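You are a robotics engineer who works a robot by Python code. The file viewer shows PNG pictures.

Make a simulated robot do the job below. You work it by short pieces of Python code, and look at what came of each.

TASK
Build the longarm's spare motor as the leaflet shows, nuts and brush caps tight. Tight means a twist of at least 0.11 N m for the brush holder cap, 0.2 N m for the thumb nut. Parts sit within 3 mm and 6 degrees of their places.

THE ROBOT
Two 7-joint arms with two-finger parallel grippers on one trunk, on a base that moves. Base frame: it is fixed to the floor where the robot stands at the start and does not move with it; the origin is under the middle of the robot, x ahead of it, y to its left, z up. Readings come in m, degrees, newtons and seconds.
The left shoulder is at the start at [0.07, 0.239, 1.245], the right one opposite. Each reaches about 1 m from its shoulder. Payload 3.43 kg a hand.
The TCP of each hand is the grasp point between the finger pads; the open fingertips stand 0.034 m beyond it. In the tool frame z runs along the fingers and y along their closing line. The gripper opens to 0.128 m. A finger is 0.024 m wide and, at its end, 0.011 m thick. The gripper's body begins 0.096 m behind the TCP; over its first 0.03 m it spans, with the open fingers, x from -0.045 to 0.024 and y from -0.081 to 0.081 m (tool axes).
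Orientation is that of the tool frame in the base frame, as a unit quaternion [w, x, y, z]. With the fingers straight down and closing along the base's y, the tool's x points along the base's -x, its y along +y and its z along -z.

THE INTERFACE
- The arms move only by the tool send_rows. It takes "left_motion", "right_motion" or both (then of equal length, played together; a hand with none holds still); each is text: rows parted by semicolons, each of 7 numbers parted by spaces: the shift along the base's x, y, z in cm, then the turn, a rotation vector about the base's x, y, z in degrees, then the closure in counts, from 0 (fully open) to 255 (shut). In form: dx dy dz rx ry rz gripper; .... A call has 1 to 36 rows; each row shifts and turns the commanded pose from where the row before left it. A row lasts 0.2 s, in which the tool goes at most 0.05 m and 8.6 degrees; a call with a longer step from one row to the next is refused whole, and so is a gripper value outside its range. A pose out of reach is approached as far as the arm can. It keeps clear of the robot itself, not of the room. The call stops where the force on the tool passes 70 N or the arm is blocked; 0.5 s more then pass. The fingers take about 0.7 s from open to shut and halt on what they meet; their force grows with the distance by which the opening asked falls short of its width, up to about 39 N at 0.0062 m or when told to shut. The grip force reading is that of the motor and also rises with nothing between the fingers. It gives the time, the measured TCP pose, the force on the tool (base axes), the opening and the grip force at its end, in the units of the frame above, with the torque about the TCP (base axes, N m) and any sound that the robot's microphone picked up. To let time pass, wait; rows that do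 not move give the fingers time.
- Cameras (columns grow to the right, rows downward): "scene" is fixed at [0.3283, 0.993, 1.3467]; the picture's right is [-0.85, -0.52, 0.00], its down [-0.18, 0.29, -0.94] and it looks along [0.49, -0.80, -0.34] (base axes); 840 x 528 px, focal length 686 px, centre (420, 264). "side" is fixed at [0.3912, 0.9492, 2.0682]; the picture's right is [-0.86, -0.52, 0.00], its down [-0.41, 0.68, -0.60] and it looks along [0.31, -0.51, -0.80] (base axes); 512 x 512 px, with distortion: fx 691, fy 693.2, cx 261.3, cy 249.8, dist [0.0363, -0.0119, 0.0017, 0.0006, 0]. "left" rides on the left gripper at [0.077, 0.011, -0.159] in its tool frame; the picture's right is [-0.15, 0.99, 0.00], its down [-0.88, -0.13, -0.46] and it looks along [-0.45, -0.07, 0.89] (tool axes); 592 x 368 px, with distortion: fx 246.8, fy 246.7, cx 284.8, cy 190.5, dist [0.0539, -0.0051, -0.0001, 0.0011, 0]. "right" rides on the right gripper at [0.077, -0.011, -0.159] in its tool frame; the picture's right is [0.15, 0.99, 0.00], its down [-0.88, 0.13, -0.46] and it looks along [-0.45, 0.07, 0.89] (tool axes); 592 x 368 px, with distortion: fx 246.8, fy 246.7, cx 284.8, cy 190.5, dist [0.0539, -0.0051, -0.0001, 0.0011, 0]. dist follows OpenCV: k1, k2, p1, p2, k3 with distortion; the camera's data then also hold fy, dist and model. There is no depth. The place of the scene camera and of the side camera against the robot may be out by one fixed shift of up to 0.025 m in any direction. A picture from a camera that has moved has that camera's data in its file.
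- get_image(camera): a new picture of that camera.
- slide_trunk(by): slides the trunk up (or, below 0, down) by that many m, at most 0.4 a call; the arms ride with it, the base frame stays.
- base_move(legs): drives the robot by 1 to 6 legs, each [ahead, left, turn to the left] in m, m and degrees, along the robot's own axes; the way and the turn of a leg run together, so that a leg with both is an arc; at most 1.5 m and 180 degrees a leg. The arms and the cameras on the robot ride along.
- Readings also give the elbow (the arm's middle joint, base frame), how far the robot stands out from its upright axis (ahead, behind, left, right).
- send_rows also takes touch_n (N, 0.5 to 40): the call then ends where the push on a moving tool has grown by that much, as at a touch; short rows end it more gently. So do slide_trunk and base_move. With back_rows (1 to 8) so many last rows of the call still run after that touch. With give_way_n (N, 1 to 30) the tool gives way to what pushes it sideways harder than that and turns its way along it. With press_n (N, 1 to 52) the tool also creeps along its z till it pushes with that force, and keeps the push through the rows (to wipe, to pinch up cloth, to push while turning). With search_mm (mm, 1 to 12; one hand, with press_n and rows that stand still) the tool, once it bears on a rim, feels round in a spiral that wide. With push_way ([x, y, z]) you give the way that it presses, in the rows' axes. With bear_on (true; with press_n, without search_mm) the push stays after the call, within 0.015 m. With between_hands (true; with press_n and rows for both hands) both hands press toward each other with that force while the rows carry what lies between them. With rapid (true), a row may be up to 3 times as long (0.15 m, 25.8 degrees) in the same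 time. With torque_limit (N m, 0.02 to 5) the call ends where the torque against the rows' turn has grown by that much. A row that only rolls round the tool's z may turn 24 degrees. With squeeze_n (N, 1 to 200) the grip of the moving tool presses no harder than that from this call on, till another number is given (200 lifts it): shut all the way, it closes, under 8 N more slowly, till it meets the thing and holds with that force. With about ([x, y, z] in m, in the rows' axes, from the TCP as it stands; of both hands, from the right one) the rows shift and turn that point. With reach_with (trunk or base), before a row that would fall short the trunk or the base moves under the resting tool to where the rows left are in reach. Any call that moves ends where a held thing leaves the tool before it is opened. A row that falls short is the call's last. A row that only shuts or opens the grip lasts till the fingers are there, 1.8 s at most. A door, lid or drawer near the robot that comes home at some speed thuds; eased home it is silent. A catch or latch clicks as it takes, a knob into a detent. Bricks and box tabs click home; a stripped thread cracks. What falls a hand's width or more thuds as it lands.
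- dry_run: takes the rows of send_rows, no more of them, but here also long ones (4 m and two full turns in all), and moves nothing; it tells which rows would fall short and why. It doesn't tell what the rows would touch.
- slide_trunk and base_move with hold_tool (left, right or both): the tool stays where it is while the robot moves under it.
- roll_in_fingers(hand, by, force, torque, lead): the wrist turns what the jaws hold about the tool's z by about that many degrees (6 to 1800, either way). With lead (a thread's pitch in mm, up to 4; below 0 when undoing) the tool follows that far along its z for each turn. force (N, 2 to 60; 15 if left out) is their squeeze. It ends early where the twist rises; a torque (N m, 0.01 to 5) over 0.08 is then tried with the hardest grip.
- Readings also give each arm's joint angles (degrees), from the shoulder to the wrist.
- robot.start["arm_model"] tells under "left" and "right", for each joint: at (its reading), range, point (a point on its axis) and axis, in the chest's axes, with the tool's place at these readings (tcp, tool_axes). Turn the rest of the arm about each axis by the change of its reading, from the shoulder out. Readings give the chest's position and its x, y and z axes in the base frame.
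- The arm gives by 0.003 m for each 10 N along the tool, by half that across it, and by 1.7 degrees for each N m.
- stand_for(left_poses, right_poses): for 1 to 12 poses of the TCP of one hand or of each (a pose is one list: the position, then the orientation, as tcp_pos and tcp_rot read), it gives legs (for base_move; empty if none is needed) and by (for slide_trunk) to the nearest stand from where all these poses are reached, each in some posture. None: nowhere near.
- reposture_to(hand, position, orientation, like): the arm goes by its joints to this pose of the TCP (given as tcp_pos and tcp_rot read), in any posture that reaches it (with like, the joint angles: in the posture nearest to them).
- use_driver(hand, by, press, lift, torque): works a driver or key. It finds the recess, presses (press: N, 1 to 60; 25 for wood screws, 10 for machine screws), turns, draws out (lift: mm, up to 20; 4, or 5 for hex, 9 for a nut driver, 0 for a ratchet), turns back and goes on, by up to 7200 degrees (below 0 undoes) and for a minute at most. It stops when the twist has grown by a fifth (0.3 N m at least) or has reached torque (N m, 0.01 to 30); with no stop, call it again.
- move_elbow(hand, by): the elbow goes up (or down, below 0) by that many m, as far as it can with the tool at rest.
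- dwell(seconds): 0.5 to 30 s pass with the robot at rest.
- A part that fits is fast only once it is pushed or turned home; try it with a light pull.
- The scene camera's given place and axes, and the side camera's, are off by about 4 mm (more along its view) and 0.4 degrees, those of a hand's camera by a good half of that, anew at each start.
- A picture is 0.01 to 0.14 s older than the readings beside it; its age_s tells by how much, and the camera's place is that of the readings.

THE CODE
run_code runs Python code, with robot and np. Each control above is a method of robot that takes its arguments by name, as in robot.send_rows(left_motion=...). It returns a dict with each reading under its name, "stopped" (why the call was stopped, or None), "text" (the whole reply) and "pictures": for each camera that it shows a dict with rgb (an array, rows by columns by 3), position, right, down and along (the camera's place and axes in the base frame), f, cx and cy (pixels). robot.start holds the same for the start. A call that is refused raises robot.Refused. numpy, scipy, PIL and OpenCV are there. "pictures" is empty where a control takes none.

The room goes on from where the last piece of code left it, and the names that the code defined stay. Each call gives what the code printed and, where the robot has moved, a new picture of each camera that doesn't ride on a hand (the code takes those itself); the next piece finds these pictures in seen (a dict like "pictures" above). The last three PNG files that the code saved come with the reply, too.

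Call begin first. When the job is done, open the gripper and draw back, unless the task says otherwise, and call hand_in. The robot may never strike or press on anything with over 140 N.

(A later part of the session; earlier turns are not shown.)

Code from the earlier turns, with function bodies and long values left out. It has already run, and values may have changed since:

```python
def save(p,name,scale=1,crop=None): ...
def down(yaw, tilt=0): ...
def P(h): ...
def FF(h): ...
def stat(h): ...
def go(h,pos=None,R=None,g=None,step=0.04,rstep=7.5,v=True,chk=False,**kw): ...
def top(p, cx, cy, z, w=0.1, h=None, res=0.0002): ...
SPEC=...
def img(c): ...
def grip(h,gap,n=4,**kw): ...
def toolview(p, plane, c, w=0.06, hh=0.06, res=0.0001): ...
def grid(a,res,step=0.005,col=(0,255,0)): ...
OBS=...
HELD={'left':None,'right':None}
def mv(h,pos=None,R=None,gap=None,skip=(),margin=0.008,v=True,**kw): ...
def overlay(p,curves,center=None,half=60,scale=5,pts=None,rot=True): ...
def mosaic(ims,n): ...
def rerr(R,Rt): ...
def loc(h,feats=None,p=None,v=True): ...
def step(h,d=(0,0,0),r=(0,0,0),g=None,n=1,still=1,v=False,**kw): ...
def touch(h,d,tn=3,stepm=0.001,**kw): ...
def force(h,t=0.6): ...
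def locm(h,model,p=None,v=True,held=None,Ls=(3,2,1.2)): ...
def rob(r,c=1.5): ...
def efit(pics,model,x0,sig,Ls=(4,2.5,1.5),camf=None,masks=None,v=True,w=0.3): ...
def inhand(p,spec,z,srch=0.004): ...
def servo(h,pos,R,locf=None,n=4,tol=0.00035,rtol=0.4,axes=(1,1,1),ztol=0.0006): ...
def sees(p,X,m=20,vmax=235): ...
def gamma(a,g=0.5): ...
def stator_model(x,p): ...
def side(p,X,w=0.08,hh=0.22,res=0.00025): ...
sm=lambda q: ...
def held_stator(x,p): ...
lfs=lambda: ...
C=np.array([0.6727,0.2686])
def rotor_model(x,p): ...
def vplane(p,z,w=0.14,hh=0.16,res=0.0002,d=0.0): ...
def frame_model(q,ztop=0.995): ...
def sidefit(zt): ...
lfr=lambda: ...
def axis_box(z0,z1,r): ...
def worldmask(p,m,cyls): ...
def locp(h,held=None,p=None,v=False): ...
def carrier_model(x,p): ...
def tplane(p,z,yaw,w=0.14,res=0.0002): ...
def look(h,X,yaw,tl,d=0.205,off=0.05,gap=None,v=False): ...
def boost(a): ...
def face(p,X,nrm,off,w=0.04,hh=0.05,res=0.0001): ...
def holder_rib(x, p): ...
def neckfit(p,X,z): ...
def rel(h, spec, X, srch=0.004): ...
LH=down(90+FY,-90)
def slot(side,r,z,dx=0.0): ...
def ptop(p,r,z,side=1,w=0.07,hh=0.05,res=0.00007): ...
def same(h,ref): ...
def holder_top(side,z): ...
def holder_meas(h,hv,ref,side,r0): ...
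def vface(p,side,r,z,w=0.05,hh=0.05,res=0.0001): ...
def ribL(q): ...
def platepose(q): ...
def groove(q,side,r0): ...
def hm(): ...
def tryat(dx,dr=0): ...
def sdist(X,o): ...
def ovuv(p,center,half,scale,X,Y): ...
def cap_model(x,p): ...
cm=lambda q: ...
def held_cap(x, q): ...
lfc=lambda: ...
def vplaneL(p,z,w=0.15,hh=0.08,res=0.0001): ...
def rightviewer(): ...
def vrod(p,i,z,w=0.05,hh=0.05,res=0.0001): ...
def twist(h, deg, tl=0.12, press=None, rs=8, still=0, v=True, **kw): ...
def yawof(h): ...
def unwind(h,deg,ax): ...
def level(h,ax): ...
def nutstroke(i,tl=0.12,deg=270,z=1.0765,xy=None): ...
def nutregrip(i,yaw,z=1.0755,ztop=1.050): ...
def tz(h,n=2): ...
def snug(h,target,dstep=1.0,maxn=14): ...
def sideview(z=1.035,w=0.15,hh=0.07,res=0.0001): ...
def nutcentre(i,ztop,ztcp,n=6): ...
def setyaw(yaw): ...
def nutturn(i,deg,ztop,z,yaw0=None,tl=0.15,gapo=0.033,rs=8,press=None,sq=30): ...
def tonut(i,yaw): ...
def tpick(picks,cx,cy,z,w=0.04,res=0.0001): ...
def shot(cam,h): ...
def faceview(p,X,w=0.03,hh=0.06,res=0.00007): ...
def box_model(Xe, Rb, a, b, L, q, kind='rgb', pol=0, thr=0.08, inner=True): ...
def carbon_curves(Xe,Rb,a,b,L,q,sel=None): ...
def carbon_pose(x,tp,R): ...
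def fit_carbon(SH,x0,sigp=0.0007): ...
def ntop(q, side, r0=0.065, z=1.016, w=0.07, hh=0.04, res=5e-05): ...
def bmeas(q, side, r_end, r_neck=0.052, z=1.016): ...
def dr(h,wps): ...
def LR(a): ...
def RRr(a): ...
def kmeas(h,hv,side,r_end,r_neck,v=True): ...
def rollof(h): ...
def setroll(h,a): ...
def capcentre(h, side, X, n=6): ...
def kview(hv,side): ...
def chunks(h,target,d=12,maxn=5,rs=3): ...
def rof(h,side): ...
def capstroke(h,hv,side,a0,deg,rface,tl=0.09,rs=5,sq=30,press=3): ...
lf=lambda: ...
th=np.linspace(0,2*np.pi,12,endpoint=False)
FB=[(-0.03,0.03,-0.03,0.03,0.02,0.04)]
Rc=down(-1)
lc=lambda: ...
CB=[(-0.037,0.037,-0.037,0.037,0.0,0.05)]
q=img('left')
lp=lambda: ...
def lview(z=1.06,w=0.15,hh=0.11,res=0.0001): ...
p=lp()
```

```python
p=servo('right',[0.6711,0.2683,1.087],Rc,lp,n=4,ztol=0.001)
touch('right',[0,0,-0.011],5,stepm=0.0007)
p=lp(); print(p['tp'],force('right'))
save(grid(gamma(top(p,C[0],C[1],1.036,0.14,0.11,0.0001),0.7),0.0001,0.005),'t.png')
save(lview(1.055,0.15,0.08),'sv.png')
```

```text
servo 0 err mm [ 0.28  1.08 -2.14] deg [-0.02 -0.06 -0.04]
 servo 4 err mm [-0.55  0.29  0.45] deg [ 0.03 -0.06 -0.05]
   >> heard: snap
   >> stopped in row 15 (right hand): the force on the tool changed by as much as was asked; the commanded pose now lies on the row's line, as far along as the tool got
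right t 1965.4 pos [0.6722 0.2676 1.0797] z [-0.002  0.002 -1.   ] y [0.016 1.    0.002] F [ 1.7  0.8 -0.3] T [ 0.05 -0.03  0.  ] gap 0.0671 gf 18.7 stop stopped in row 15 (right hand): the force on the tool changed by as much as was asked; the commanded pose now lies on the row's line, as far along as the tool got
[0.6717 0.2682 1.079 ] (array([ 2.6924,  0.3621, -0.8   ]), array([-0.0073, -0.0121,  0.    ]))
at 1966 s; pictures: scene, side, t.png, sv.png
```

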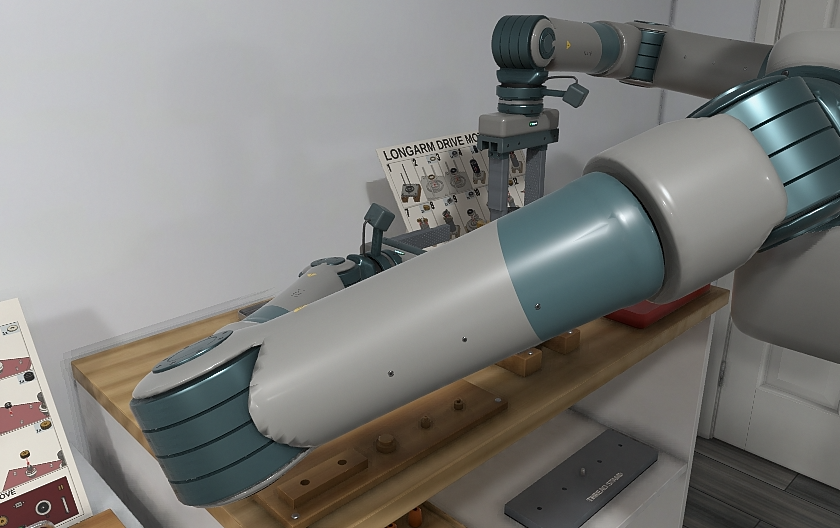

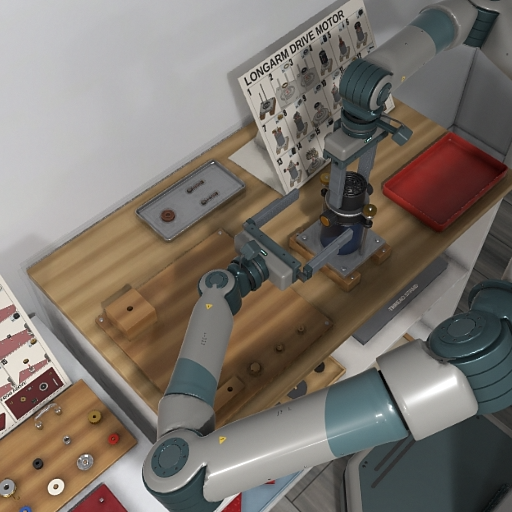

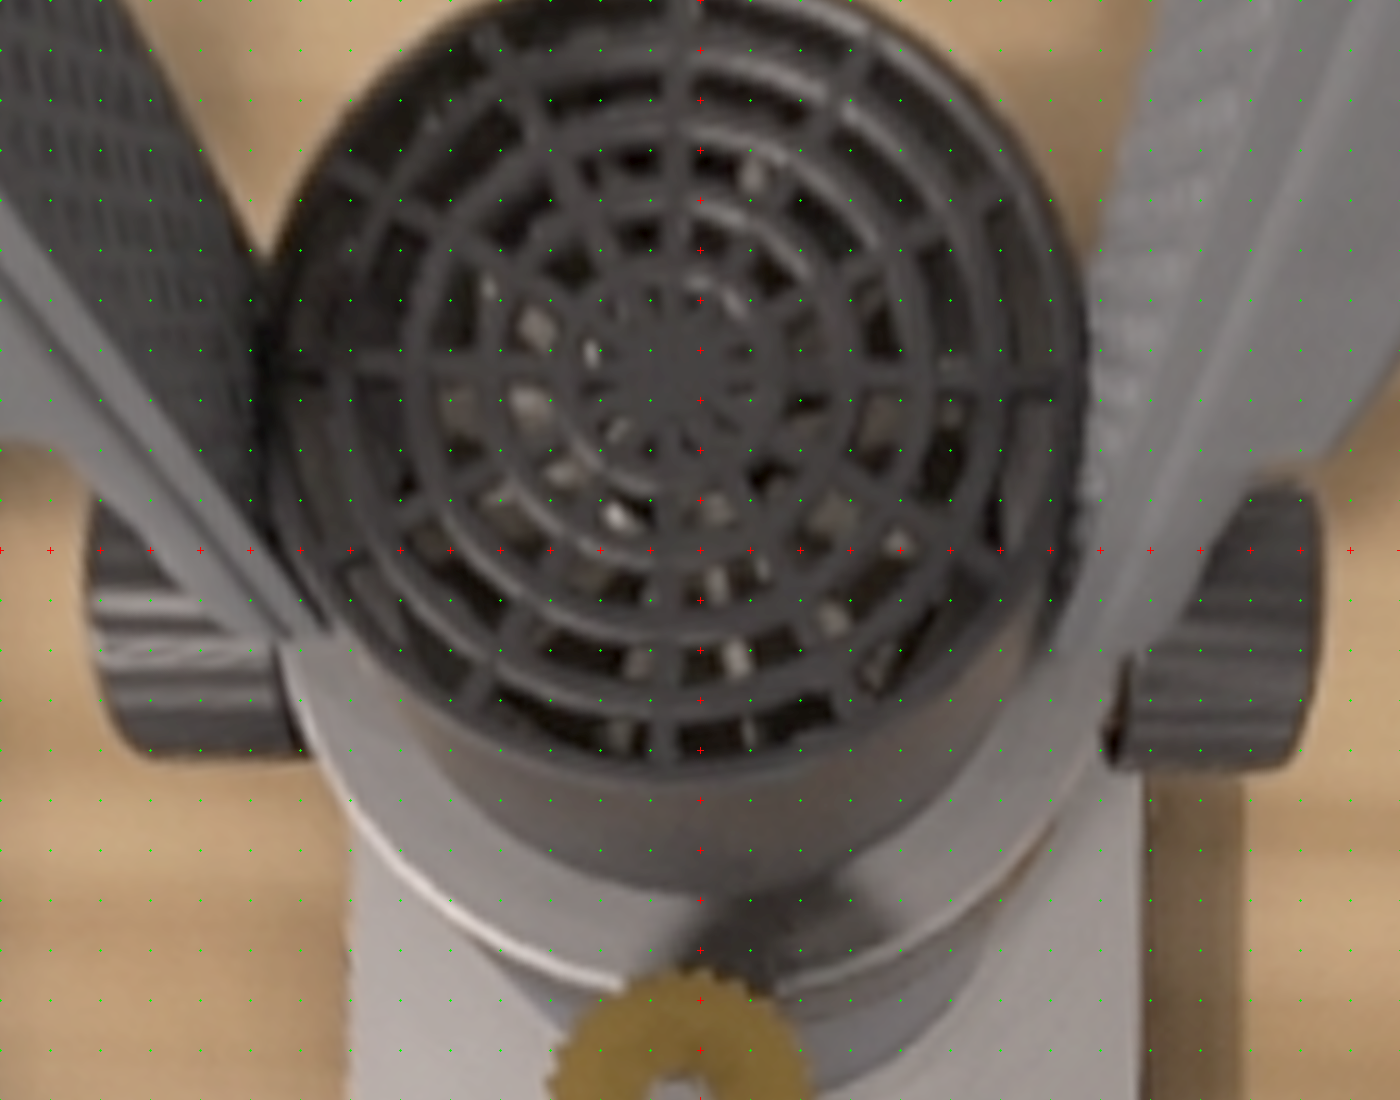

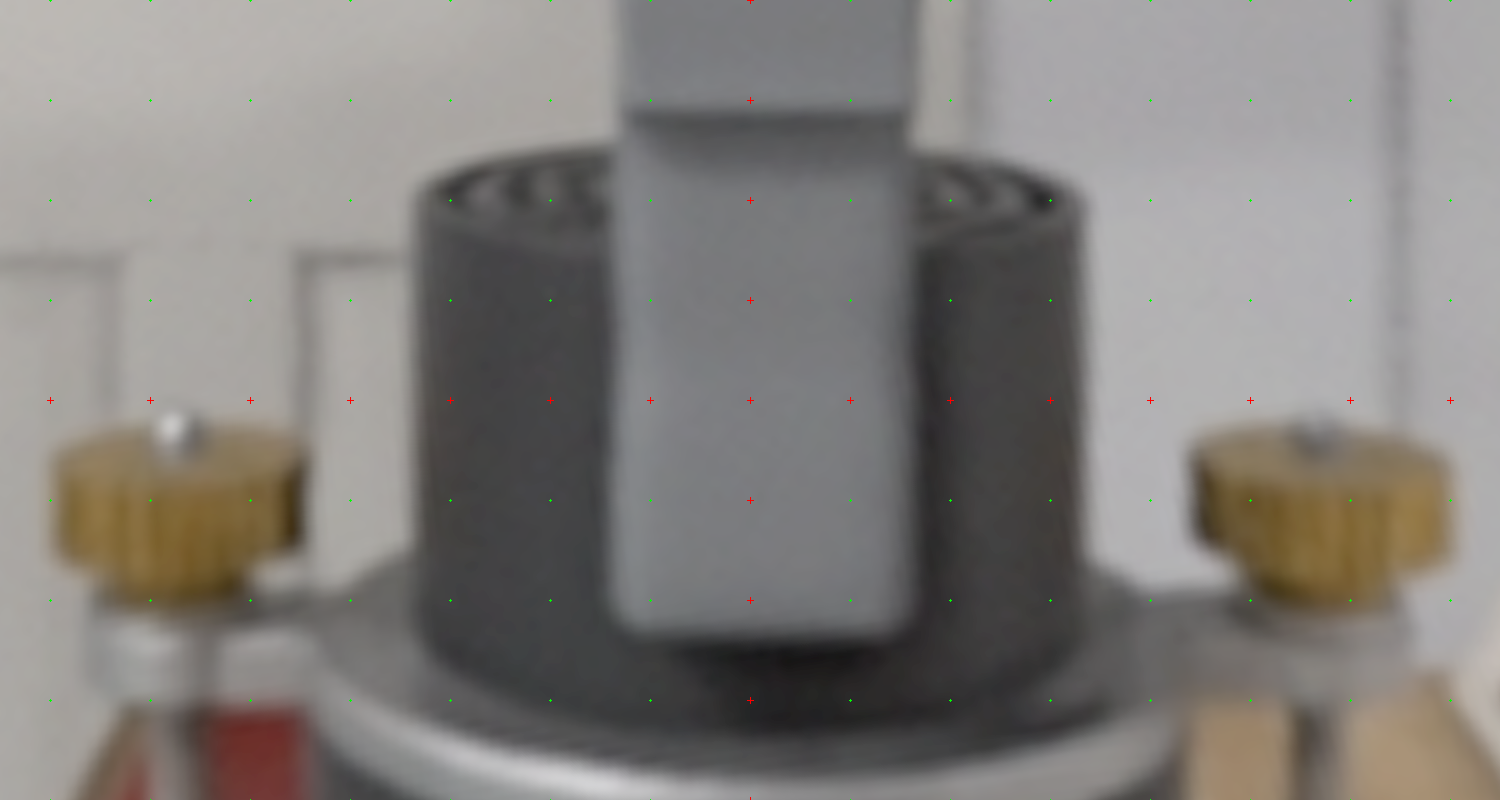

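```python
z0=P('right')[2]
touch('right',[0,0,-0.005],10,stepm=0.0005); print(force('right'), lp()['tp'])
step('right',[0,0,0.003],n=3,still=2,v=True); print(force('right'), lp()['tp'])
touch('right',[0,0,0.003],3,stepm=0.0004); print(force('right'), lp()['tp'])
```

```text
>> stopped in row 10 (right hand): the force on the tool changed by as much as was asked; the commanded pose now lies on the row's line, as far along as the tool got
right t 1968.7 pos [0.6722 0.2676 1.0797] z [ 0.  0. -1.] y [0.016 1.    0.   ] F [ 1.4  1.2 -0.6] T [0.03 0.01 0.01] gap 0.0671 gf 18.2 stop stopped in row 10 (right hand): the force on the tool changed by as much as was asked; the commanded pose now lies on the row's line, as far along as the tool got
(array([ 2.7886, -0.8506, -0.2   ]), array([ 0.0339, -0.0121,  0.01  ])) [0.6716 0.2683 1.079 ]
right t 1970.4 pos [0.6722 0.2676 1.0797] z [ 0.  0. -1.] y [0.016 1.    0.   ] F [ 3.4 -0.7 -4.8] T [ 0.08 -0.07 -0.01] gap 0.0671 gf 18.2 stop None
(array([ 4.3658,  0.264 , -5.6   ]), array([ 0.0461, -0.0194,  0.    ])) [0.6716 0.2683 1.079 ]
   >> heard: pop
   >> stopped in row 5 (right hand): the force on the tool changed by as much as was asked; the commanded pose now lies on the row's line, as far along as the tool got
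right t 1972.5 pos [0.6722 0.2673 1.0797] z [-0.002 -0.    -1.   ] y [ 0.016  1.    -0.   ] F [-0.3 -0.8 -1.2] T [ 0.02  0.05 -0.01] gap 0.0671 gf 17.9 stop stopped in row 5 (right hand): the force on the tool changed by as much as was asked; the commanded pose now lies on the row's line, as far along as the tool got
(array([ 0.6789, -0.243 , -0.3   ]), array([-0.0073, -0.0121,  0.01  ])) [0.6713 0.2679 1.0791]
at 1973 s; pictures: scene, side
```

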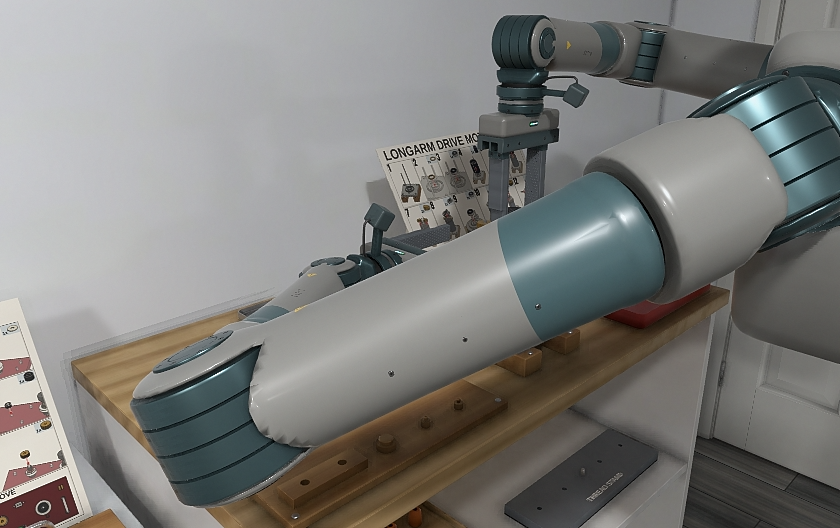

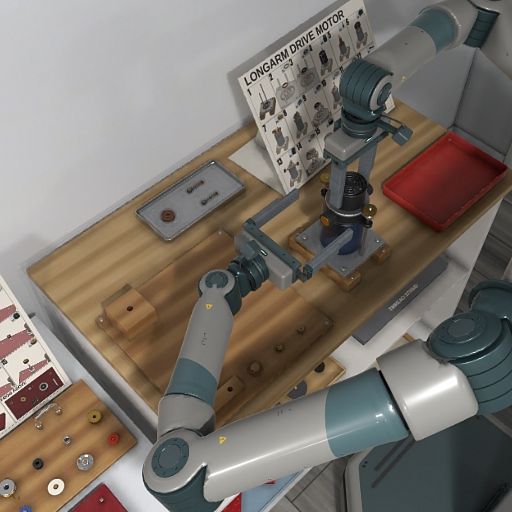

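```python
touch('right',[0,0,-0.005],9,stepm=0.0005); print(force('right'), lp()['tp'])
save(lview(1.055,0.15,0.08),'sv.png')
```

```text
>> stopped in row 10 (right hand): the force on the tool changed by as much as was asked; the commanded pose now lies on the row's line, as far along as the tool got
right t 1975.7 pos [0.671  0.2677 1.0799] z [ 0.  0. -1.] y [0.016 1.    0.   ] F [1.  0.4 0. ] T [-0.04 -0.02  0.02] gap 0.0671 gf 18.6 stop stopped in row 10 (right hand): the force on the tool changed by as much as was asked; the commanded pose now lies on the row's line, as far along as the tool got
(array([-0.6548,  0.1459,  0.1   ]), array([ 0.0218, -0.0049,  0.02  ])) [0.6705 0.268  1.0793]
at 1976 s; pictures: scene, side, sv.png
```

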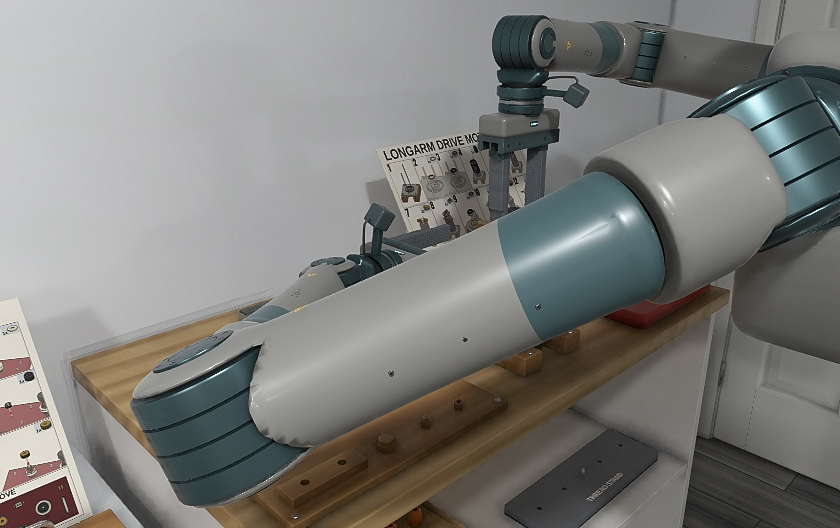

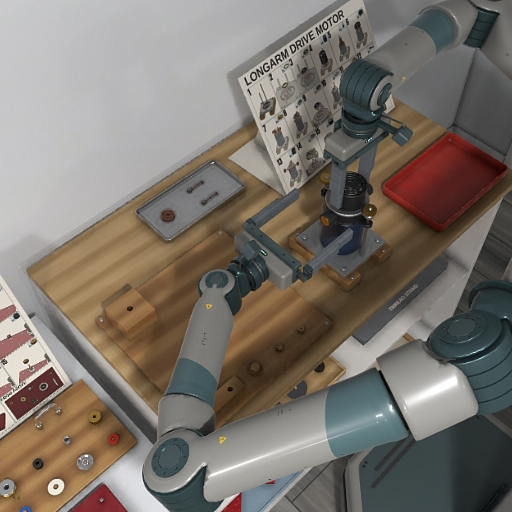

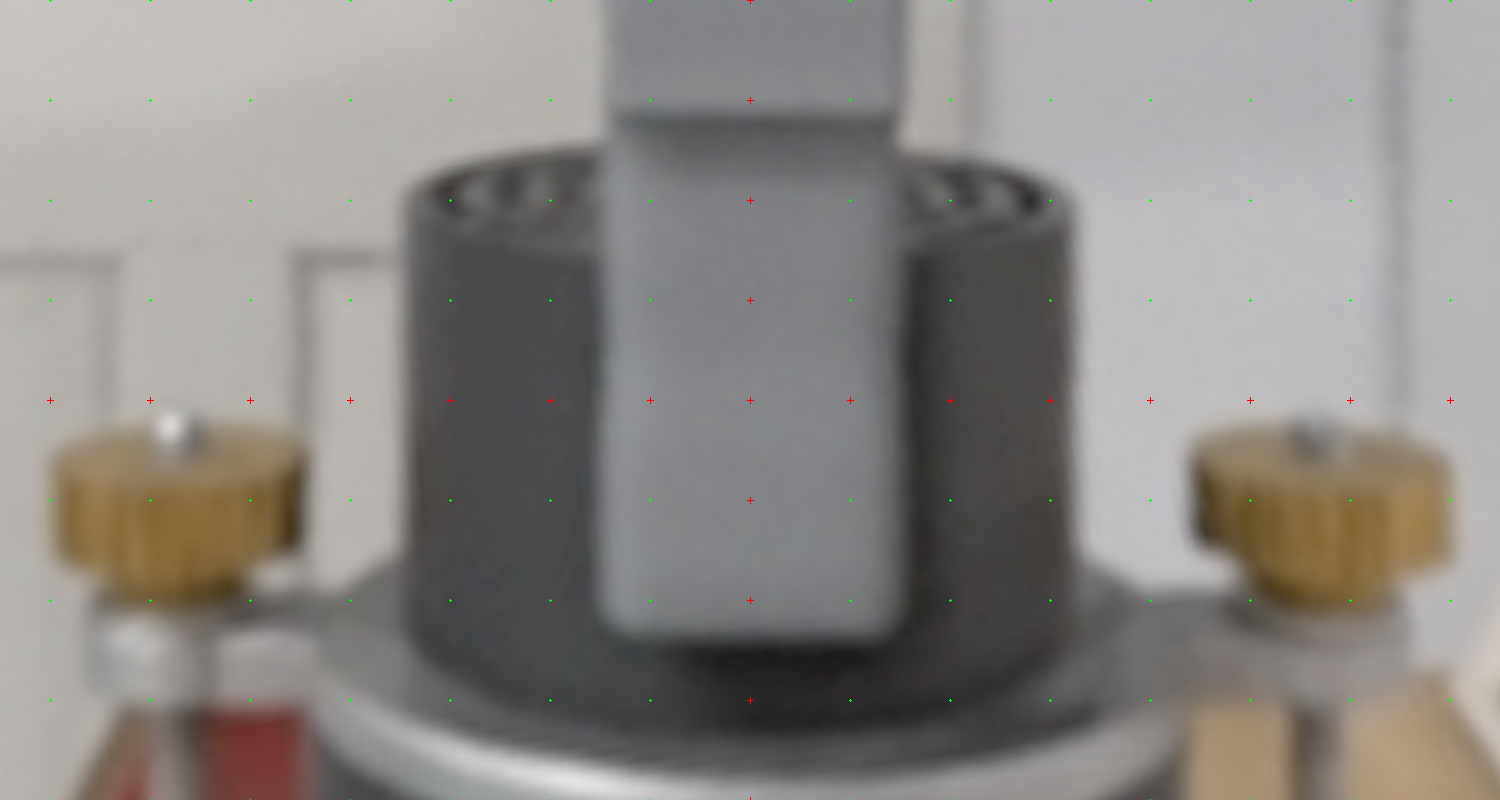

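```python
touch('right',[0.0005,0,0.014],5,stepm=0.001)
p=servo('right',[0.6713,0.2683,1.089],Rc,lp,n=4,ztol=0.0012)
a=lview(1.055,0.15,0.08)
touch('right',[0,0,-0.014],5,stepm=0.0007)
p=lp(); print(p['tp'],force('right'))
save(mosaic([a,lview(1.055,0.15,0.08)],1),'sv.png')
```

```text
right t 1979.6 pos [0.67   0.2669 1.0921] z [ 0.  0. -1.] y [0.016 1.    0.   ] F [ 0.1  0.3 -0.9] T [ 0.03  0.01 -0.02] gap 0.0671 gf 18.2 stop None
 servo 0 err mm [ 0.8   0.34 -2.55] deg [-0.02 -0.07 -0.04]
 servo 1 err mm [ 0.1  -0.06 -0.17] deg [-0.01 -0.1  -0.04]
   >> heard: snap
   >> stopped in row 20 (right hand): the force on the tool changed by as much as was asked; the commanded pose now lies on the row's line, as far along as the tool got
right t 1984.7 pos [0.6713 0.2682 1.0797] z [-0.     0.002 -1.   ] y [0.016 1.    0.002] F [ 1.1  1.  -0.5] T [ 0.02 -0.01 -0.01] gap 0.0671 gf 18.3 stop stopped in row 20 (right hand): the force on the tool changed by as much as was asked; the commanded pose now lies on the row's line, as far along as the tool got
[0.6714 0.2685 1.0791] (array([ 1.1646,  0.7026, -0.5   ]), array([0.0291, 0.0073, 0.01  ]))
at 1985 s; pictures: scene, side, sv.png
```

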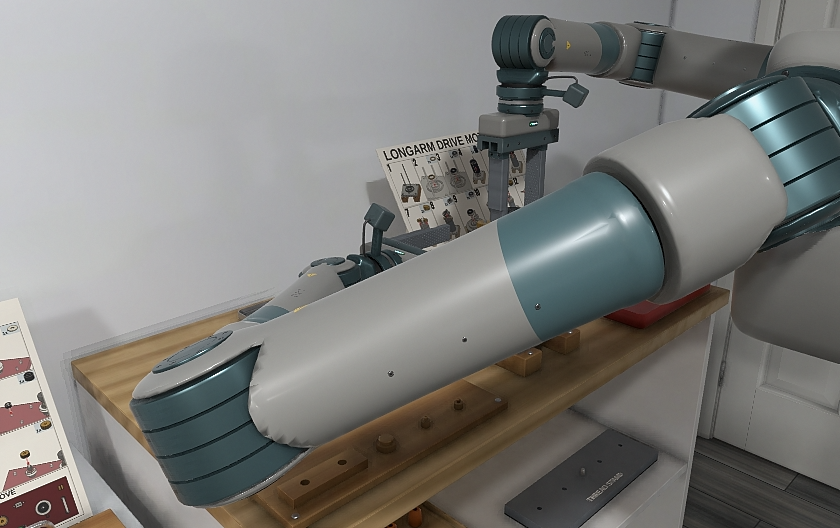

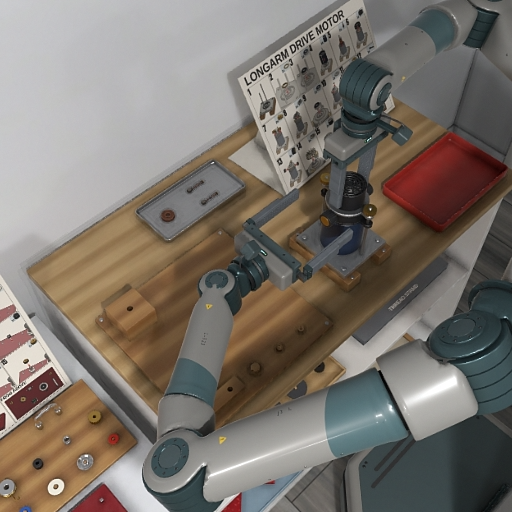

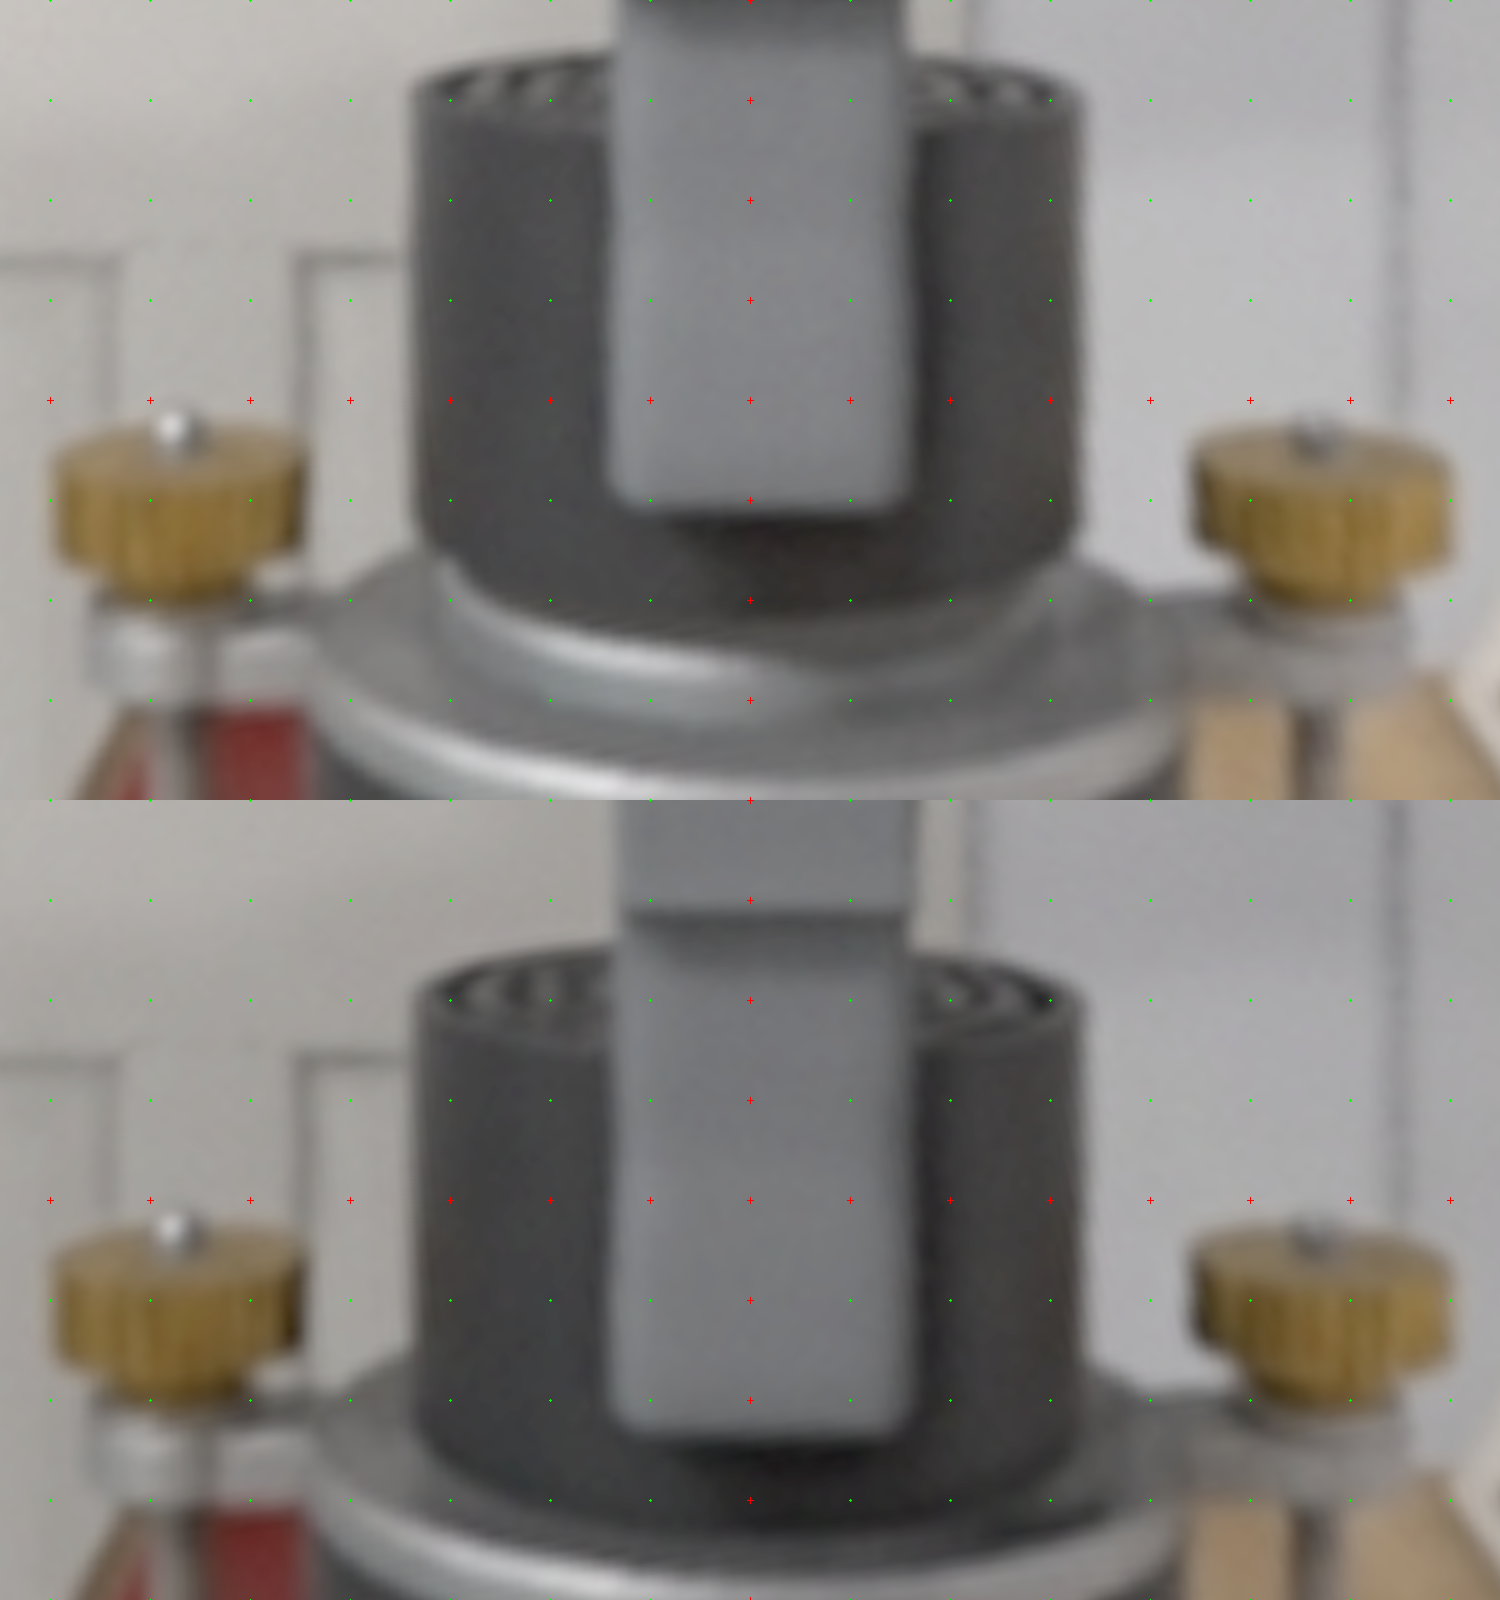

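```python
for i in range(5):
    r=step('right',[0,0,0.0012],n=2,still=2); print(FF('right'),P('right'))
    if FF('right')[2]>-1.5 and i>0: break
```

```text
[ 0.4349 -2.5712 -3.5   ] [0.6713 0.2682 1.0797]
[-1.3595 -1.9879 -7.9   ] [0.6713 0.2682 1.0797]
   >> heard: pop
[-0.655  -0.2664 -0.6   ] [0.6725 0.2687 1.0834]
at 1988 s; pictures: scene, side
```

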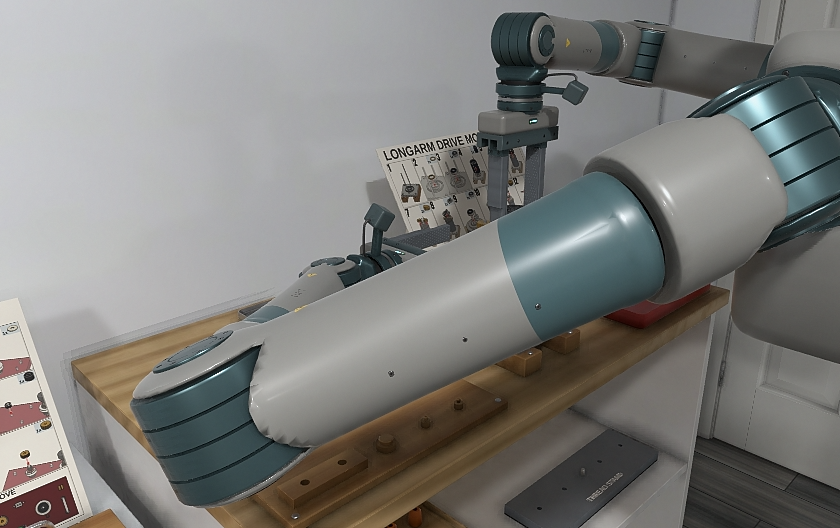

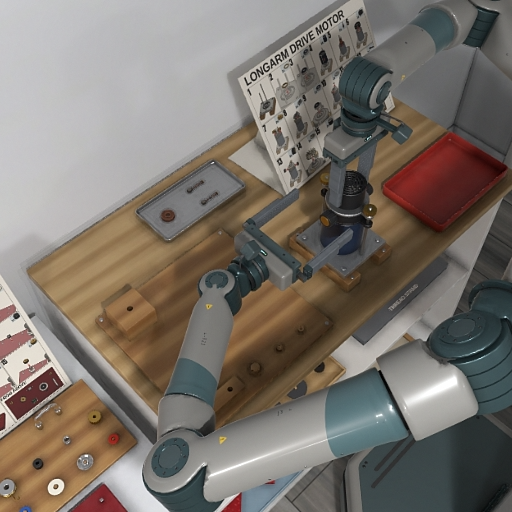

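```python
touch('right',[-0.0005,0,0.05],6,stepm=0.002)
go('right',P('right')+[0,0,0.015],Rc)
mv('right',[0.70,0.10,1.15],Rc)
mv('right',[0.73,0.03,1.02],Rc)
p=img('right'); save(gamma(np.ascontiguousarray(p['rgb'][::-1,::-1]),0.9),'r.png',3)
mv('left',slot(1,0.17,1.09),LH)
mv('left',[0.675,0.50,1.13],down(90,-55))
mv('left',[0.675,0.45,1.17],down(90),gap=0.07)
mv('left',[0.675,0.33,1.17],down(20))
mv('left',[C[0],C[1],1.125],down(0))
p=locp('left',v=True)
save(grid(top(p,C[0],C[1],1.061,0.15,0.08,0.0001),0.0001,0.005),'t.png')
```

```text
right t 1993.9 pos [0.6731 0.2675 1.1312] z [-0.002 -0.    -1.   ] y [ 0.016  1.    -0.   ] F [0.1 0.  1.3] T [0.02 0.   0.01] gap 0.0671 gf 18.4 stop None
right t 1994.8 pos [0.6727 0.2689 1.1459] z [ 0.  0. -1.] y [0.016 1.    0.   ] F [-0.2  0.3  0.1] T [ 0.05 -0.02 -0.02] gap 0.0671 gf 18.3 stop None
right t 1996.3 pos [0.697  0.0989 1.1513] z [-0.002 -0.    -1.   ] y [ 0.016  1.    -0.   ] F [ 0.2 -0.  -1.8] T [ 0.03 -0.    0.03] gap 0.0671 gf 18.4 stop None
right t 1997.8 pos [0.7308 0.029  1.0209] z [-0.     0.002 -1.   ] y [0.016 1.    0.002] F [ 0.6  0.7 -0.8] T [-0.04  0.01  0.01] gap 0.0671 gf 18.2 stop None
left t 1999.8 pos [0.6731 0.4414 1.0894] z [-0.017 -1.    -0.001] y [-1.     0.017 -0.003] F [-0.3 -0.1 -0.7] T [ 0.    0.   -0.05] gap 0.1279 gf 0.0 stop None
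left t 2001.4 pos [0.6757 0.4991 1.1303] z [ 0.001 -0.822 -0.57 ] y [-1.    -0.004  0.004] F [ 0.3 -0.7  0.1] T [-0.02  0.03 -0.01] gap 0.1279 gf 0.2 stop None
left t 2004.2 pos [0.6753 0.4491 1.1714] z [-0.005  0.004 -1.   ] y [-1.     0.004  0.005] F [0.1 0.1 1. ] T [ 0.   -0.01  0.02] gap 0.0701 gf 0.1 stop None
left t 2006.8 pos [0.6744 0.3291 1.1697] z [ 0.003 -0.003 -1.   ] y [-0.338  0.941 -0.004] F [ 0.2 -0.1 -0.2] T [-0.01 -0.03  0.  ] gap 0.0701 gf 0.1 stop None
left t 2008.1 pos [0.6735 0.2682 1.1238] z [-0.004 -0.    -1.   ] y [-0.006  1.    -0.   ] F [-0.1 -0.4  0.2] T [-0.01  0.03  0.01] gap 0.0701 gf 0.0 stop None
locp corr [ 0.4  0.4 -0.2] [ 0.02 -0.03 -0.03] tp [0.6737 0.2682 1.1242]
at 2008 s; pictures: scene, side, r.png, t.png
```

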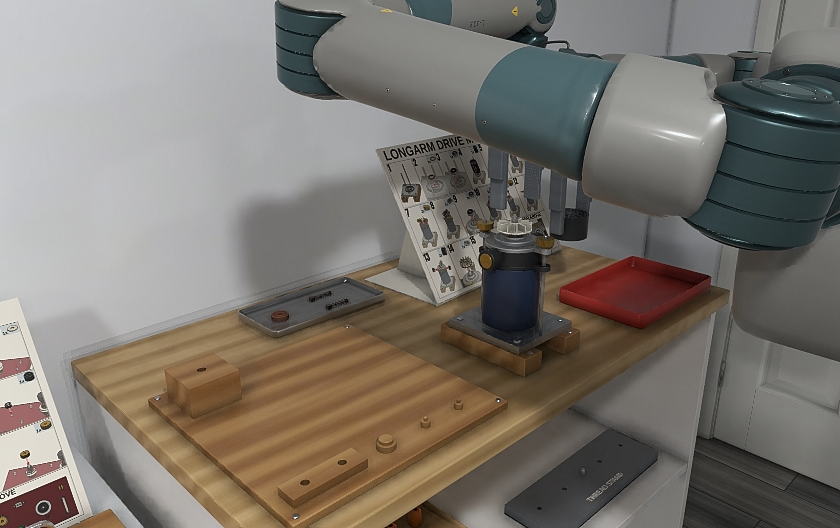

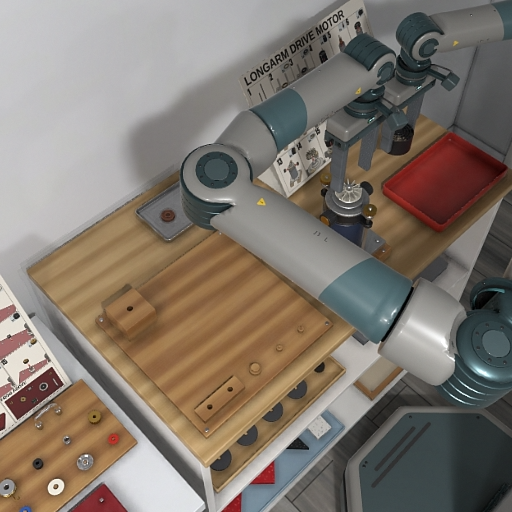

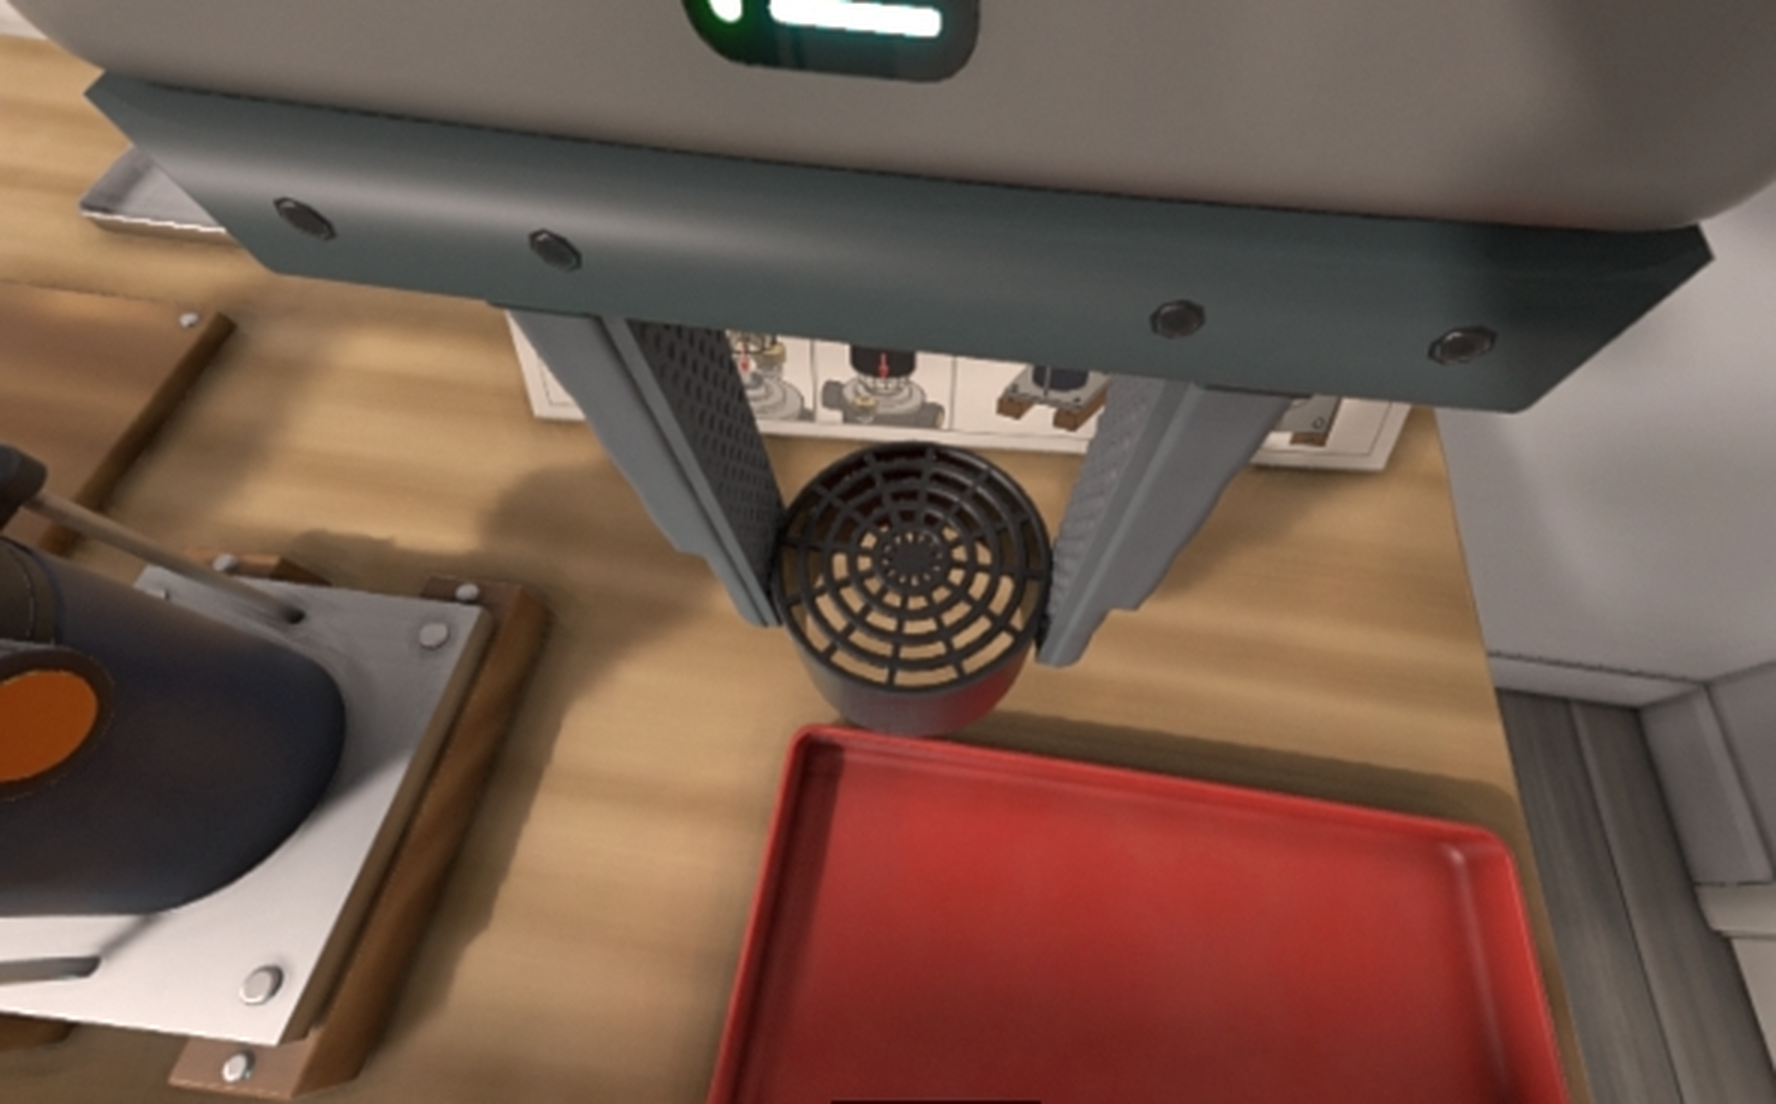

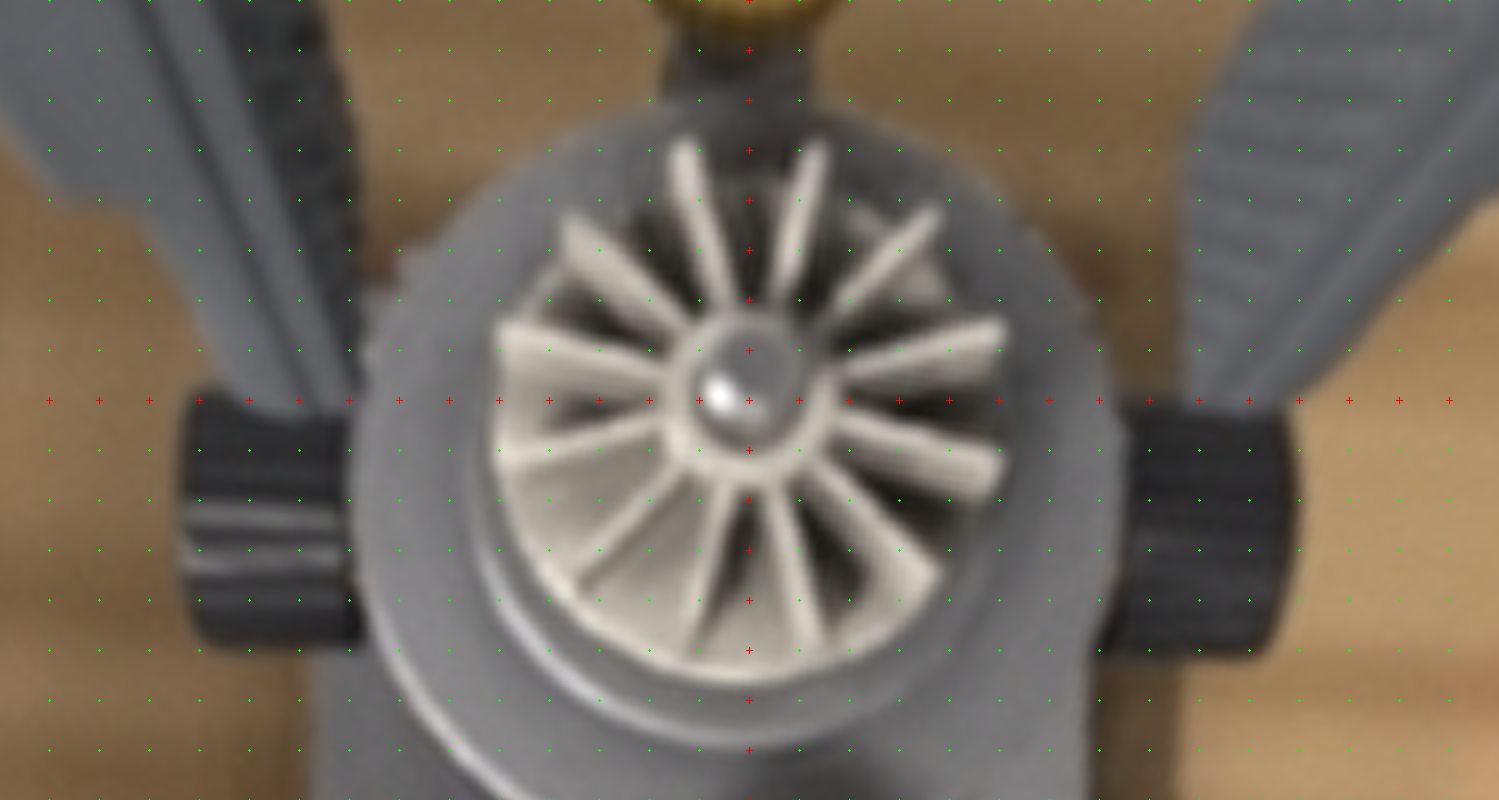

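```python
lpl=lambda: locp('left',held=FB)
go('left',P('left')+[-0.001,0,-0.03],down(0),step=0.01)
p=servo('left',[0.6727,0.2684,1.0858],down(0),lpl,n=5)
grip('left',0.058,n=3,squeeze_n=14)
grip('left',0,n=7,squeeze_n=14); grip('left',0,n=3,squeeze_n=28); stat('left')
for i in range(3):
    r=step('left',[0,0,0.001],n=2,still=2); print(FF('left'),P('left'))
    if FF('left')[2]<-2.5: break
```

```text
left t 2010.2 pos [0.672  0.2704 1.096 ] z [-0.006 -0.003 -1.   ] y [ 0.002  1.    -0.003] F [ 0.3  0.5 -0.2] T [0.01 0.02 0.01] gap 0.0701 gf 0.0 stop None
 servo 0 err mm [ -0.43  -2.27 -10.12] deg [ 0.12 -0.25  0.15]
 servo 1 err mm [-0.09 -0.14  0.2 ] deg [ 0.08 -0.29  0.12]
left t 2015.5 pos [0.6714 0.2674 1.0864] z [ 0.004  0.    -1.   ] y [0.002 1.    0.   ] F [0.1 0.3 1.1] T [-0.01  0.04 -0.01] gap 0.0495 gf 26.3 stop None
[-0.4607  0.1943 -0.9   ] [0.6719 0.2679 1.0858]
[-0.412   0.4126 -0.6   ] [0.6719 0.2675 1.0874]
[-0.6792 -0.1693 -0.4   ] [0.6719 0.2675 1.0874]
at 2018 s; pictures: scene, side
```

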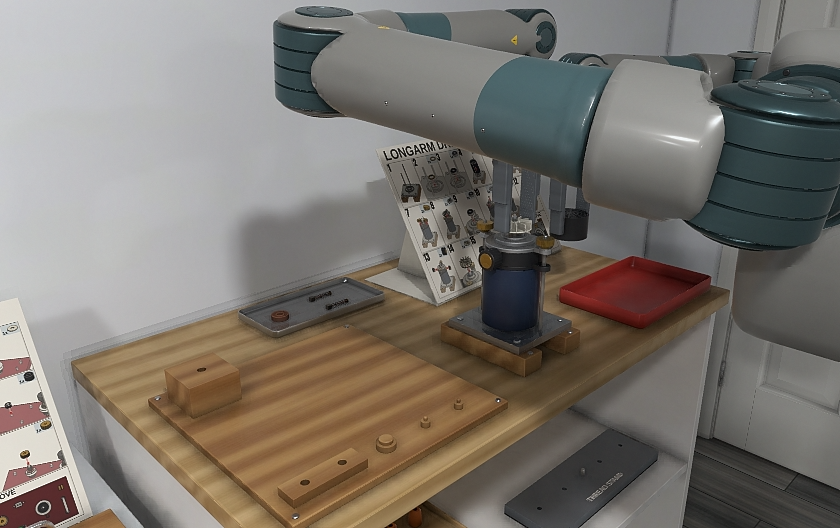

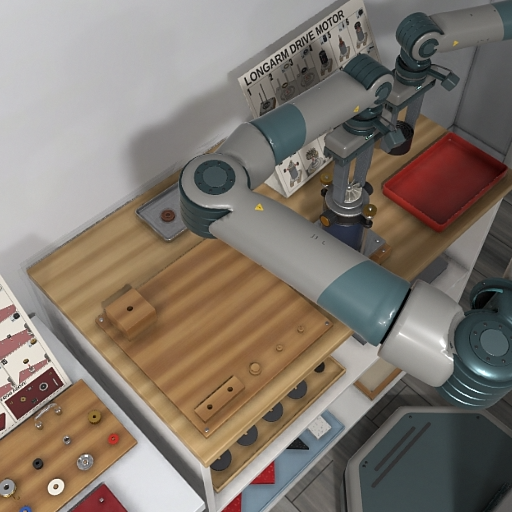

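```python
step('left',[0,0,0.008],n=4,still=1,v=True)
Rg=down(-15.8)
go('left',P('left'),Rg,rstep=4)
p=servo('left',[0.6727,0.2683,1.092],Rg,lpl,n=3,ztol=0.002)
touch('left',[0,0,-0.012],6,stepm=0.0007); print(force('left'),lpl()['tp'])
for i in range(8):
    step('left',[0,0,-0.0012],n=2,still=2); F=FF('left'); print(F,P('left'))
    if F[2]>21: break
p=lpl(); print(p['tp'])
save(grid(toolview(p,'z',[0,0,0.024],0.1,0.08,0.0001),0.0001,0.005),'t.png')
```

```text
left t 2019.5 pos [0.6707 0.2677 1.097 ] z [ 0.004  0.    -1.   ] y [0.002 1.    0.   ] F [-0.7 -0.3 -0.9] T [-0.01  0.01  0.02] gap 0.0495 gf 25.5 stop None
left t 2020.7 pos [0.6728 0.2673 1.0949] z [ 0.  0. -1.] y [0.268 0.963 0.   ] F [-0.3 -0.7  0.3] T [ 0.03 -0.03  0.  ] gap 0.0495 gf 26.1 stop None
 servo 0 err mm [ 0.02  0.8  -3.56] deg [-0.09  0.03 -0.25]
 servo 2 err mm [ 0.28  0.19 -0.56] deg [-0.07  0.03 -0.24]
   >> stopped in row 15 (left hand): the force on the tool changed by as much as was asked; the commanded pose now lies on the row's line, as far along as the tool got
left t 2025.7 pos [0.6713 0.2672 1.0842] z [ 0.  0. -1.] y [0.268 0.963 0.   ] F [-0.  -0.6  0.6] T [ 0.01  0.   -0.04] gap 0.0495 gf 26.0 stop stopped in row 15 (left hand): the force on the tool changed by as much as was asked; the commanded pose now lies on the row's line, as far along as the tool got
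(array([ 1.0918,  0.5814, -0.2   ]), array([0.  , 0.  , 0.04])) [0.6724 0.2681 1.0851]
[-0.7271  0.8493  2.8   ] [0.6713 0.2671 1.0842]
[0.2669 0.1696 5.1   ] [0.6712 0.2671 1.0842]
[-1.2853  0.1948  9.6   ] [0.6712 0.2671 1.0842]
[-2.0116  2.2811 12.1   ] [0.6712 0.267  1.0842]
[-2.0847  1.7476 13.5   ] [0.6712 0.267  1.0842]
[-1.9872  2.5964 17.3   ] [0.6712 0.267  1.0842]
[-0.4841  1.5283 21.6   ] [0.6712 0.267  1.0842]
[0.6724 0.2678 1.0847]
at 2033 s; pictures: scene, side, t.png
```

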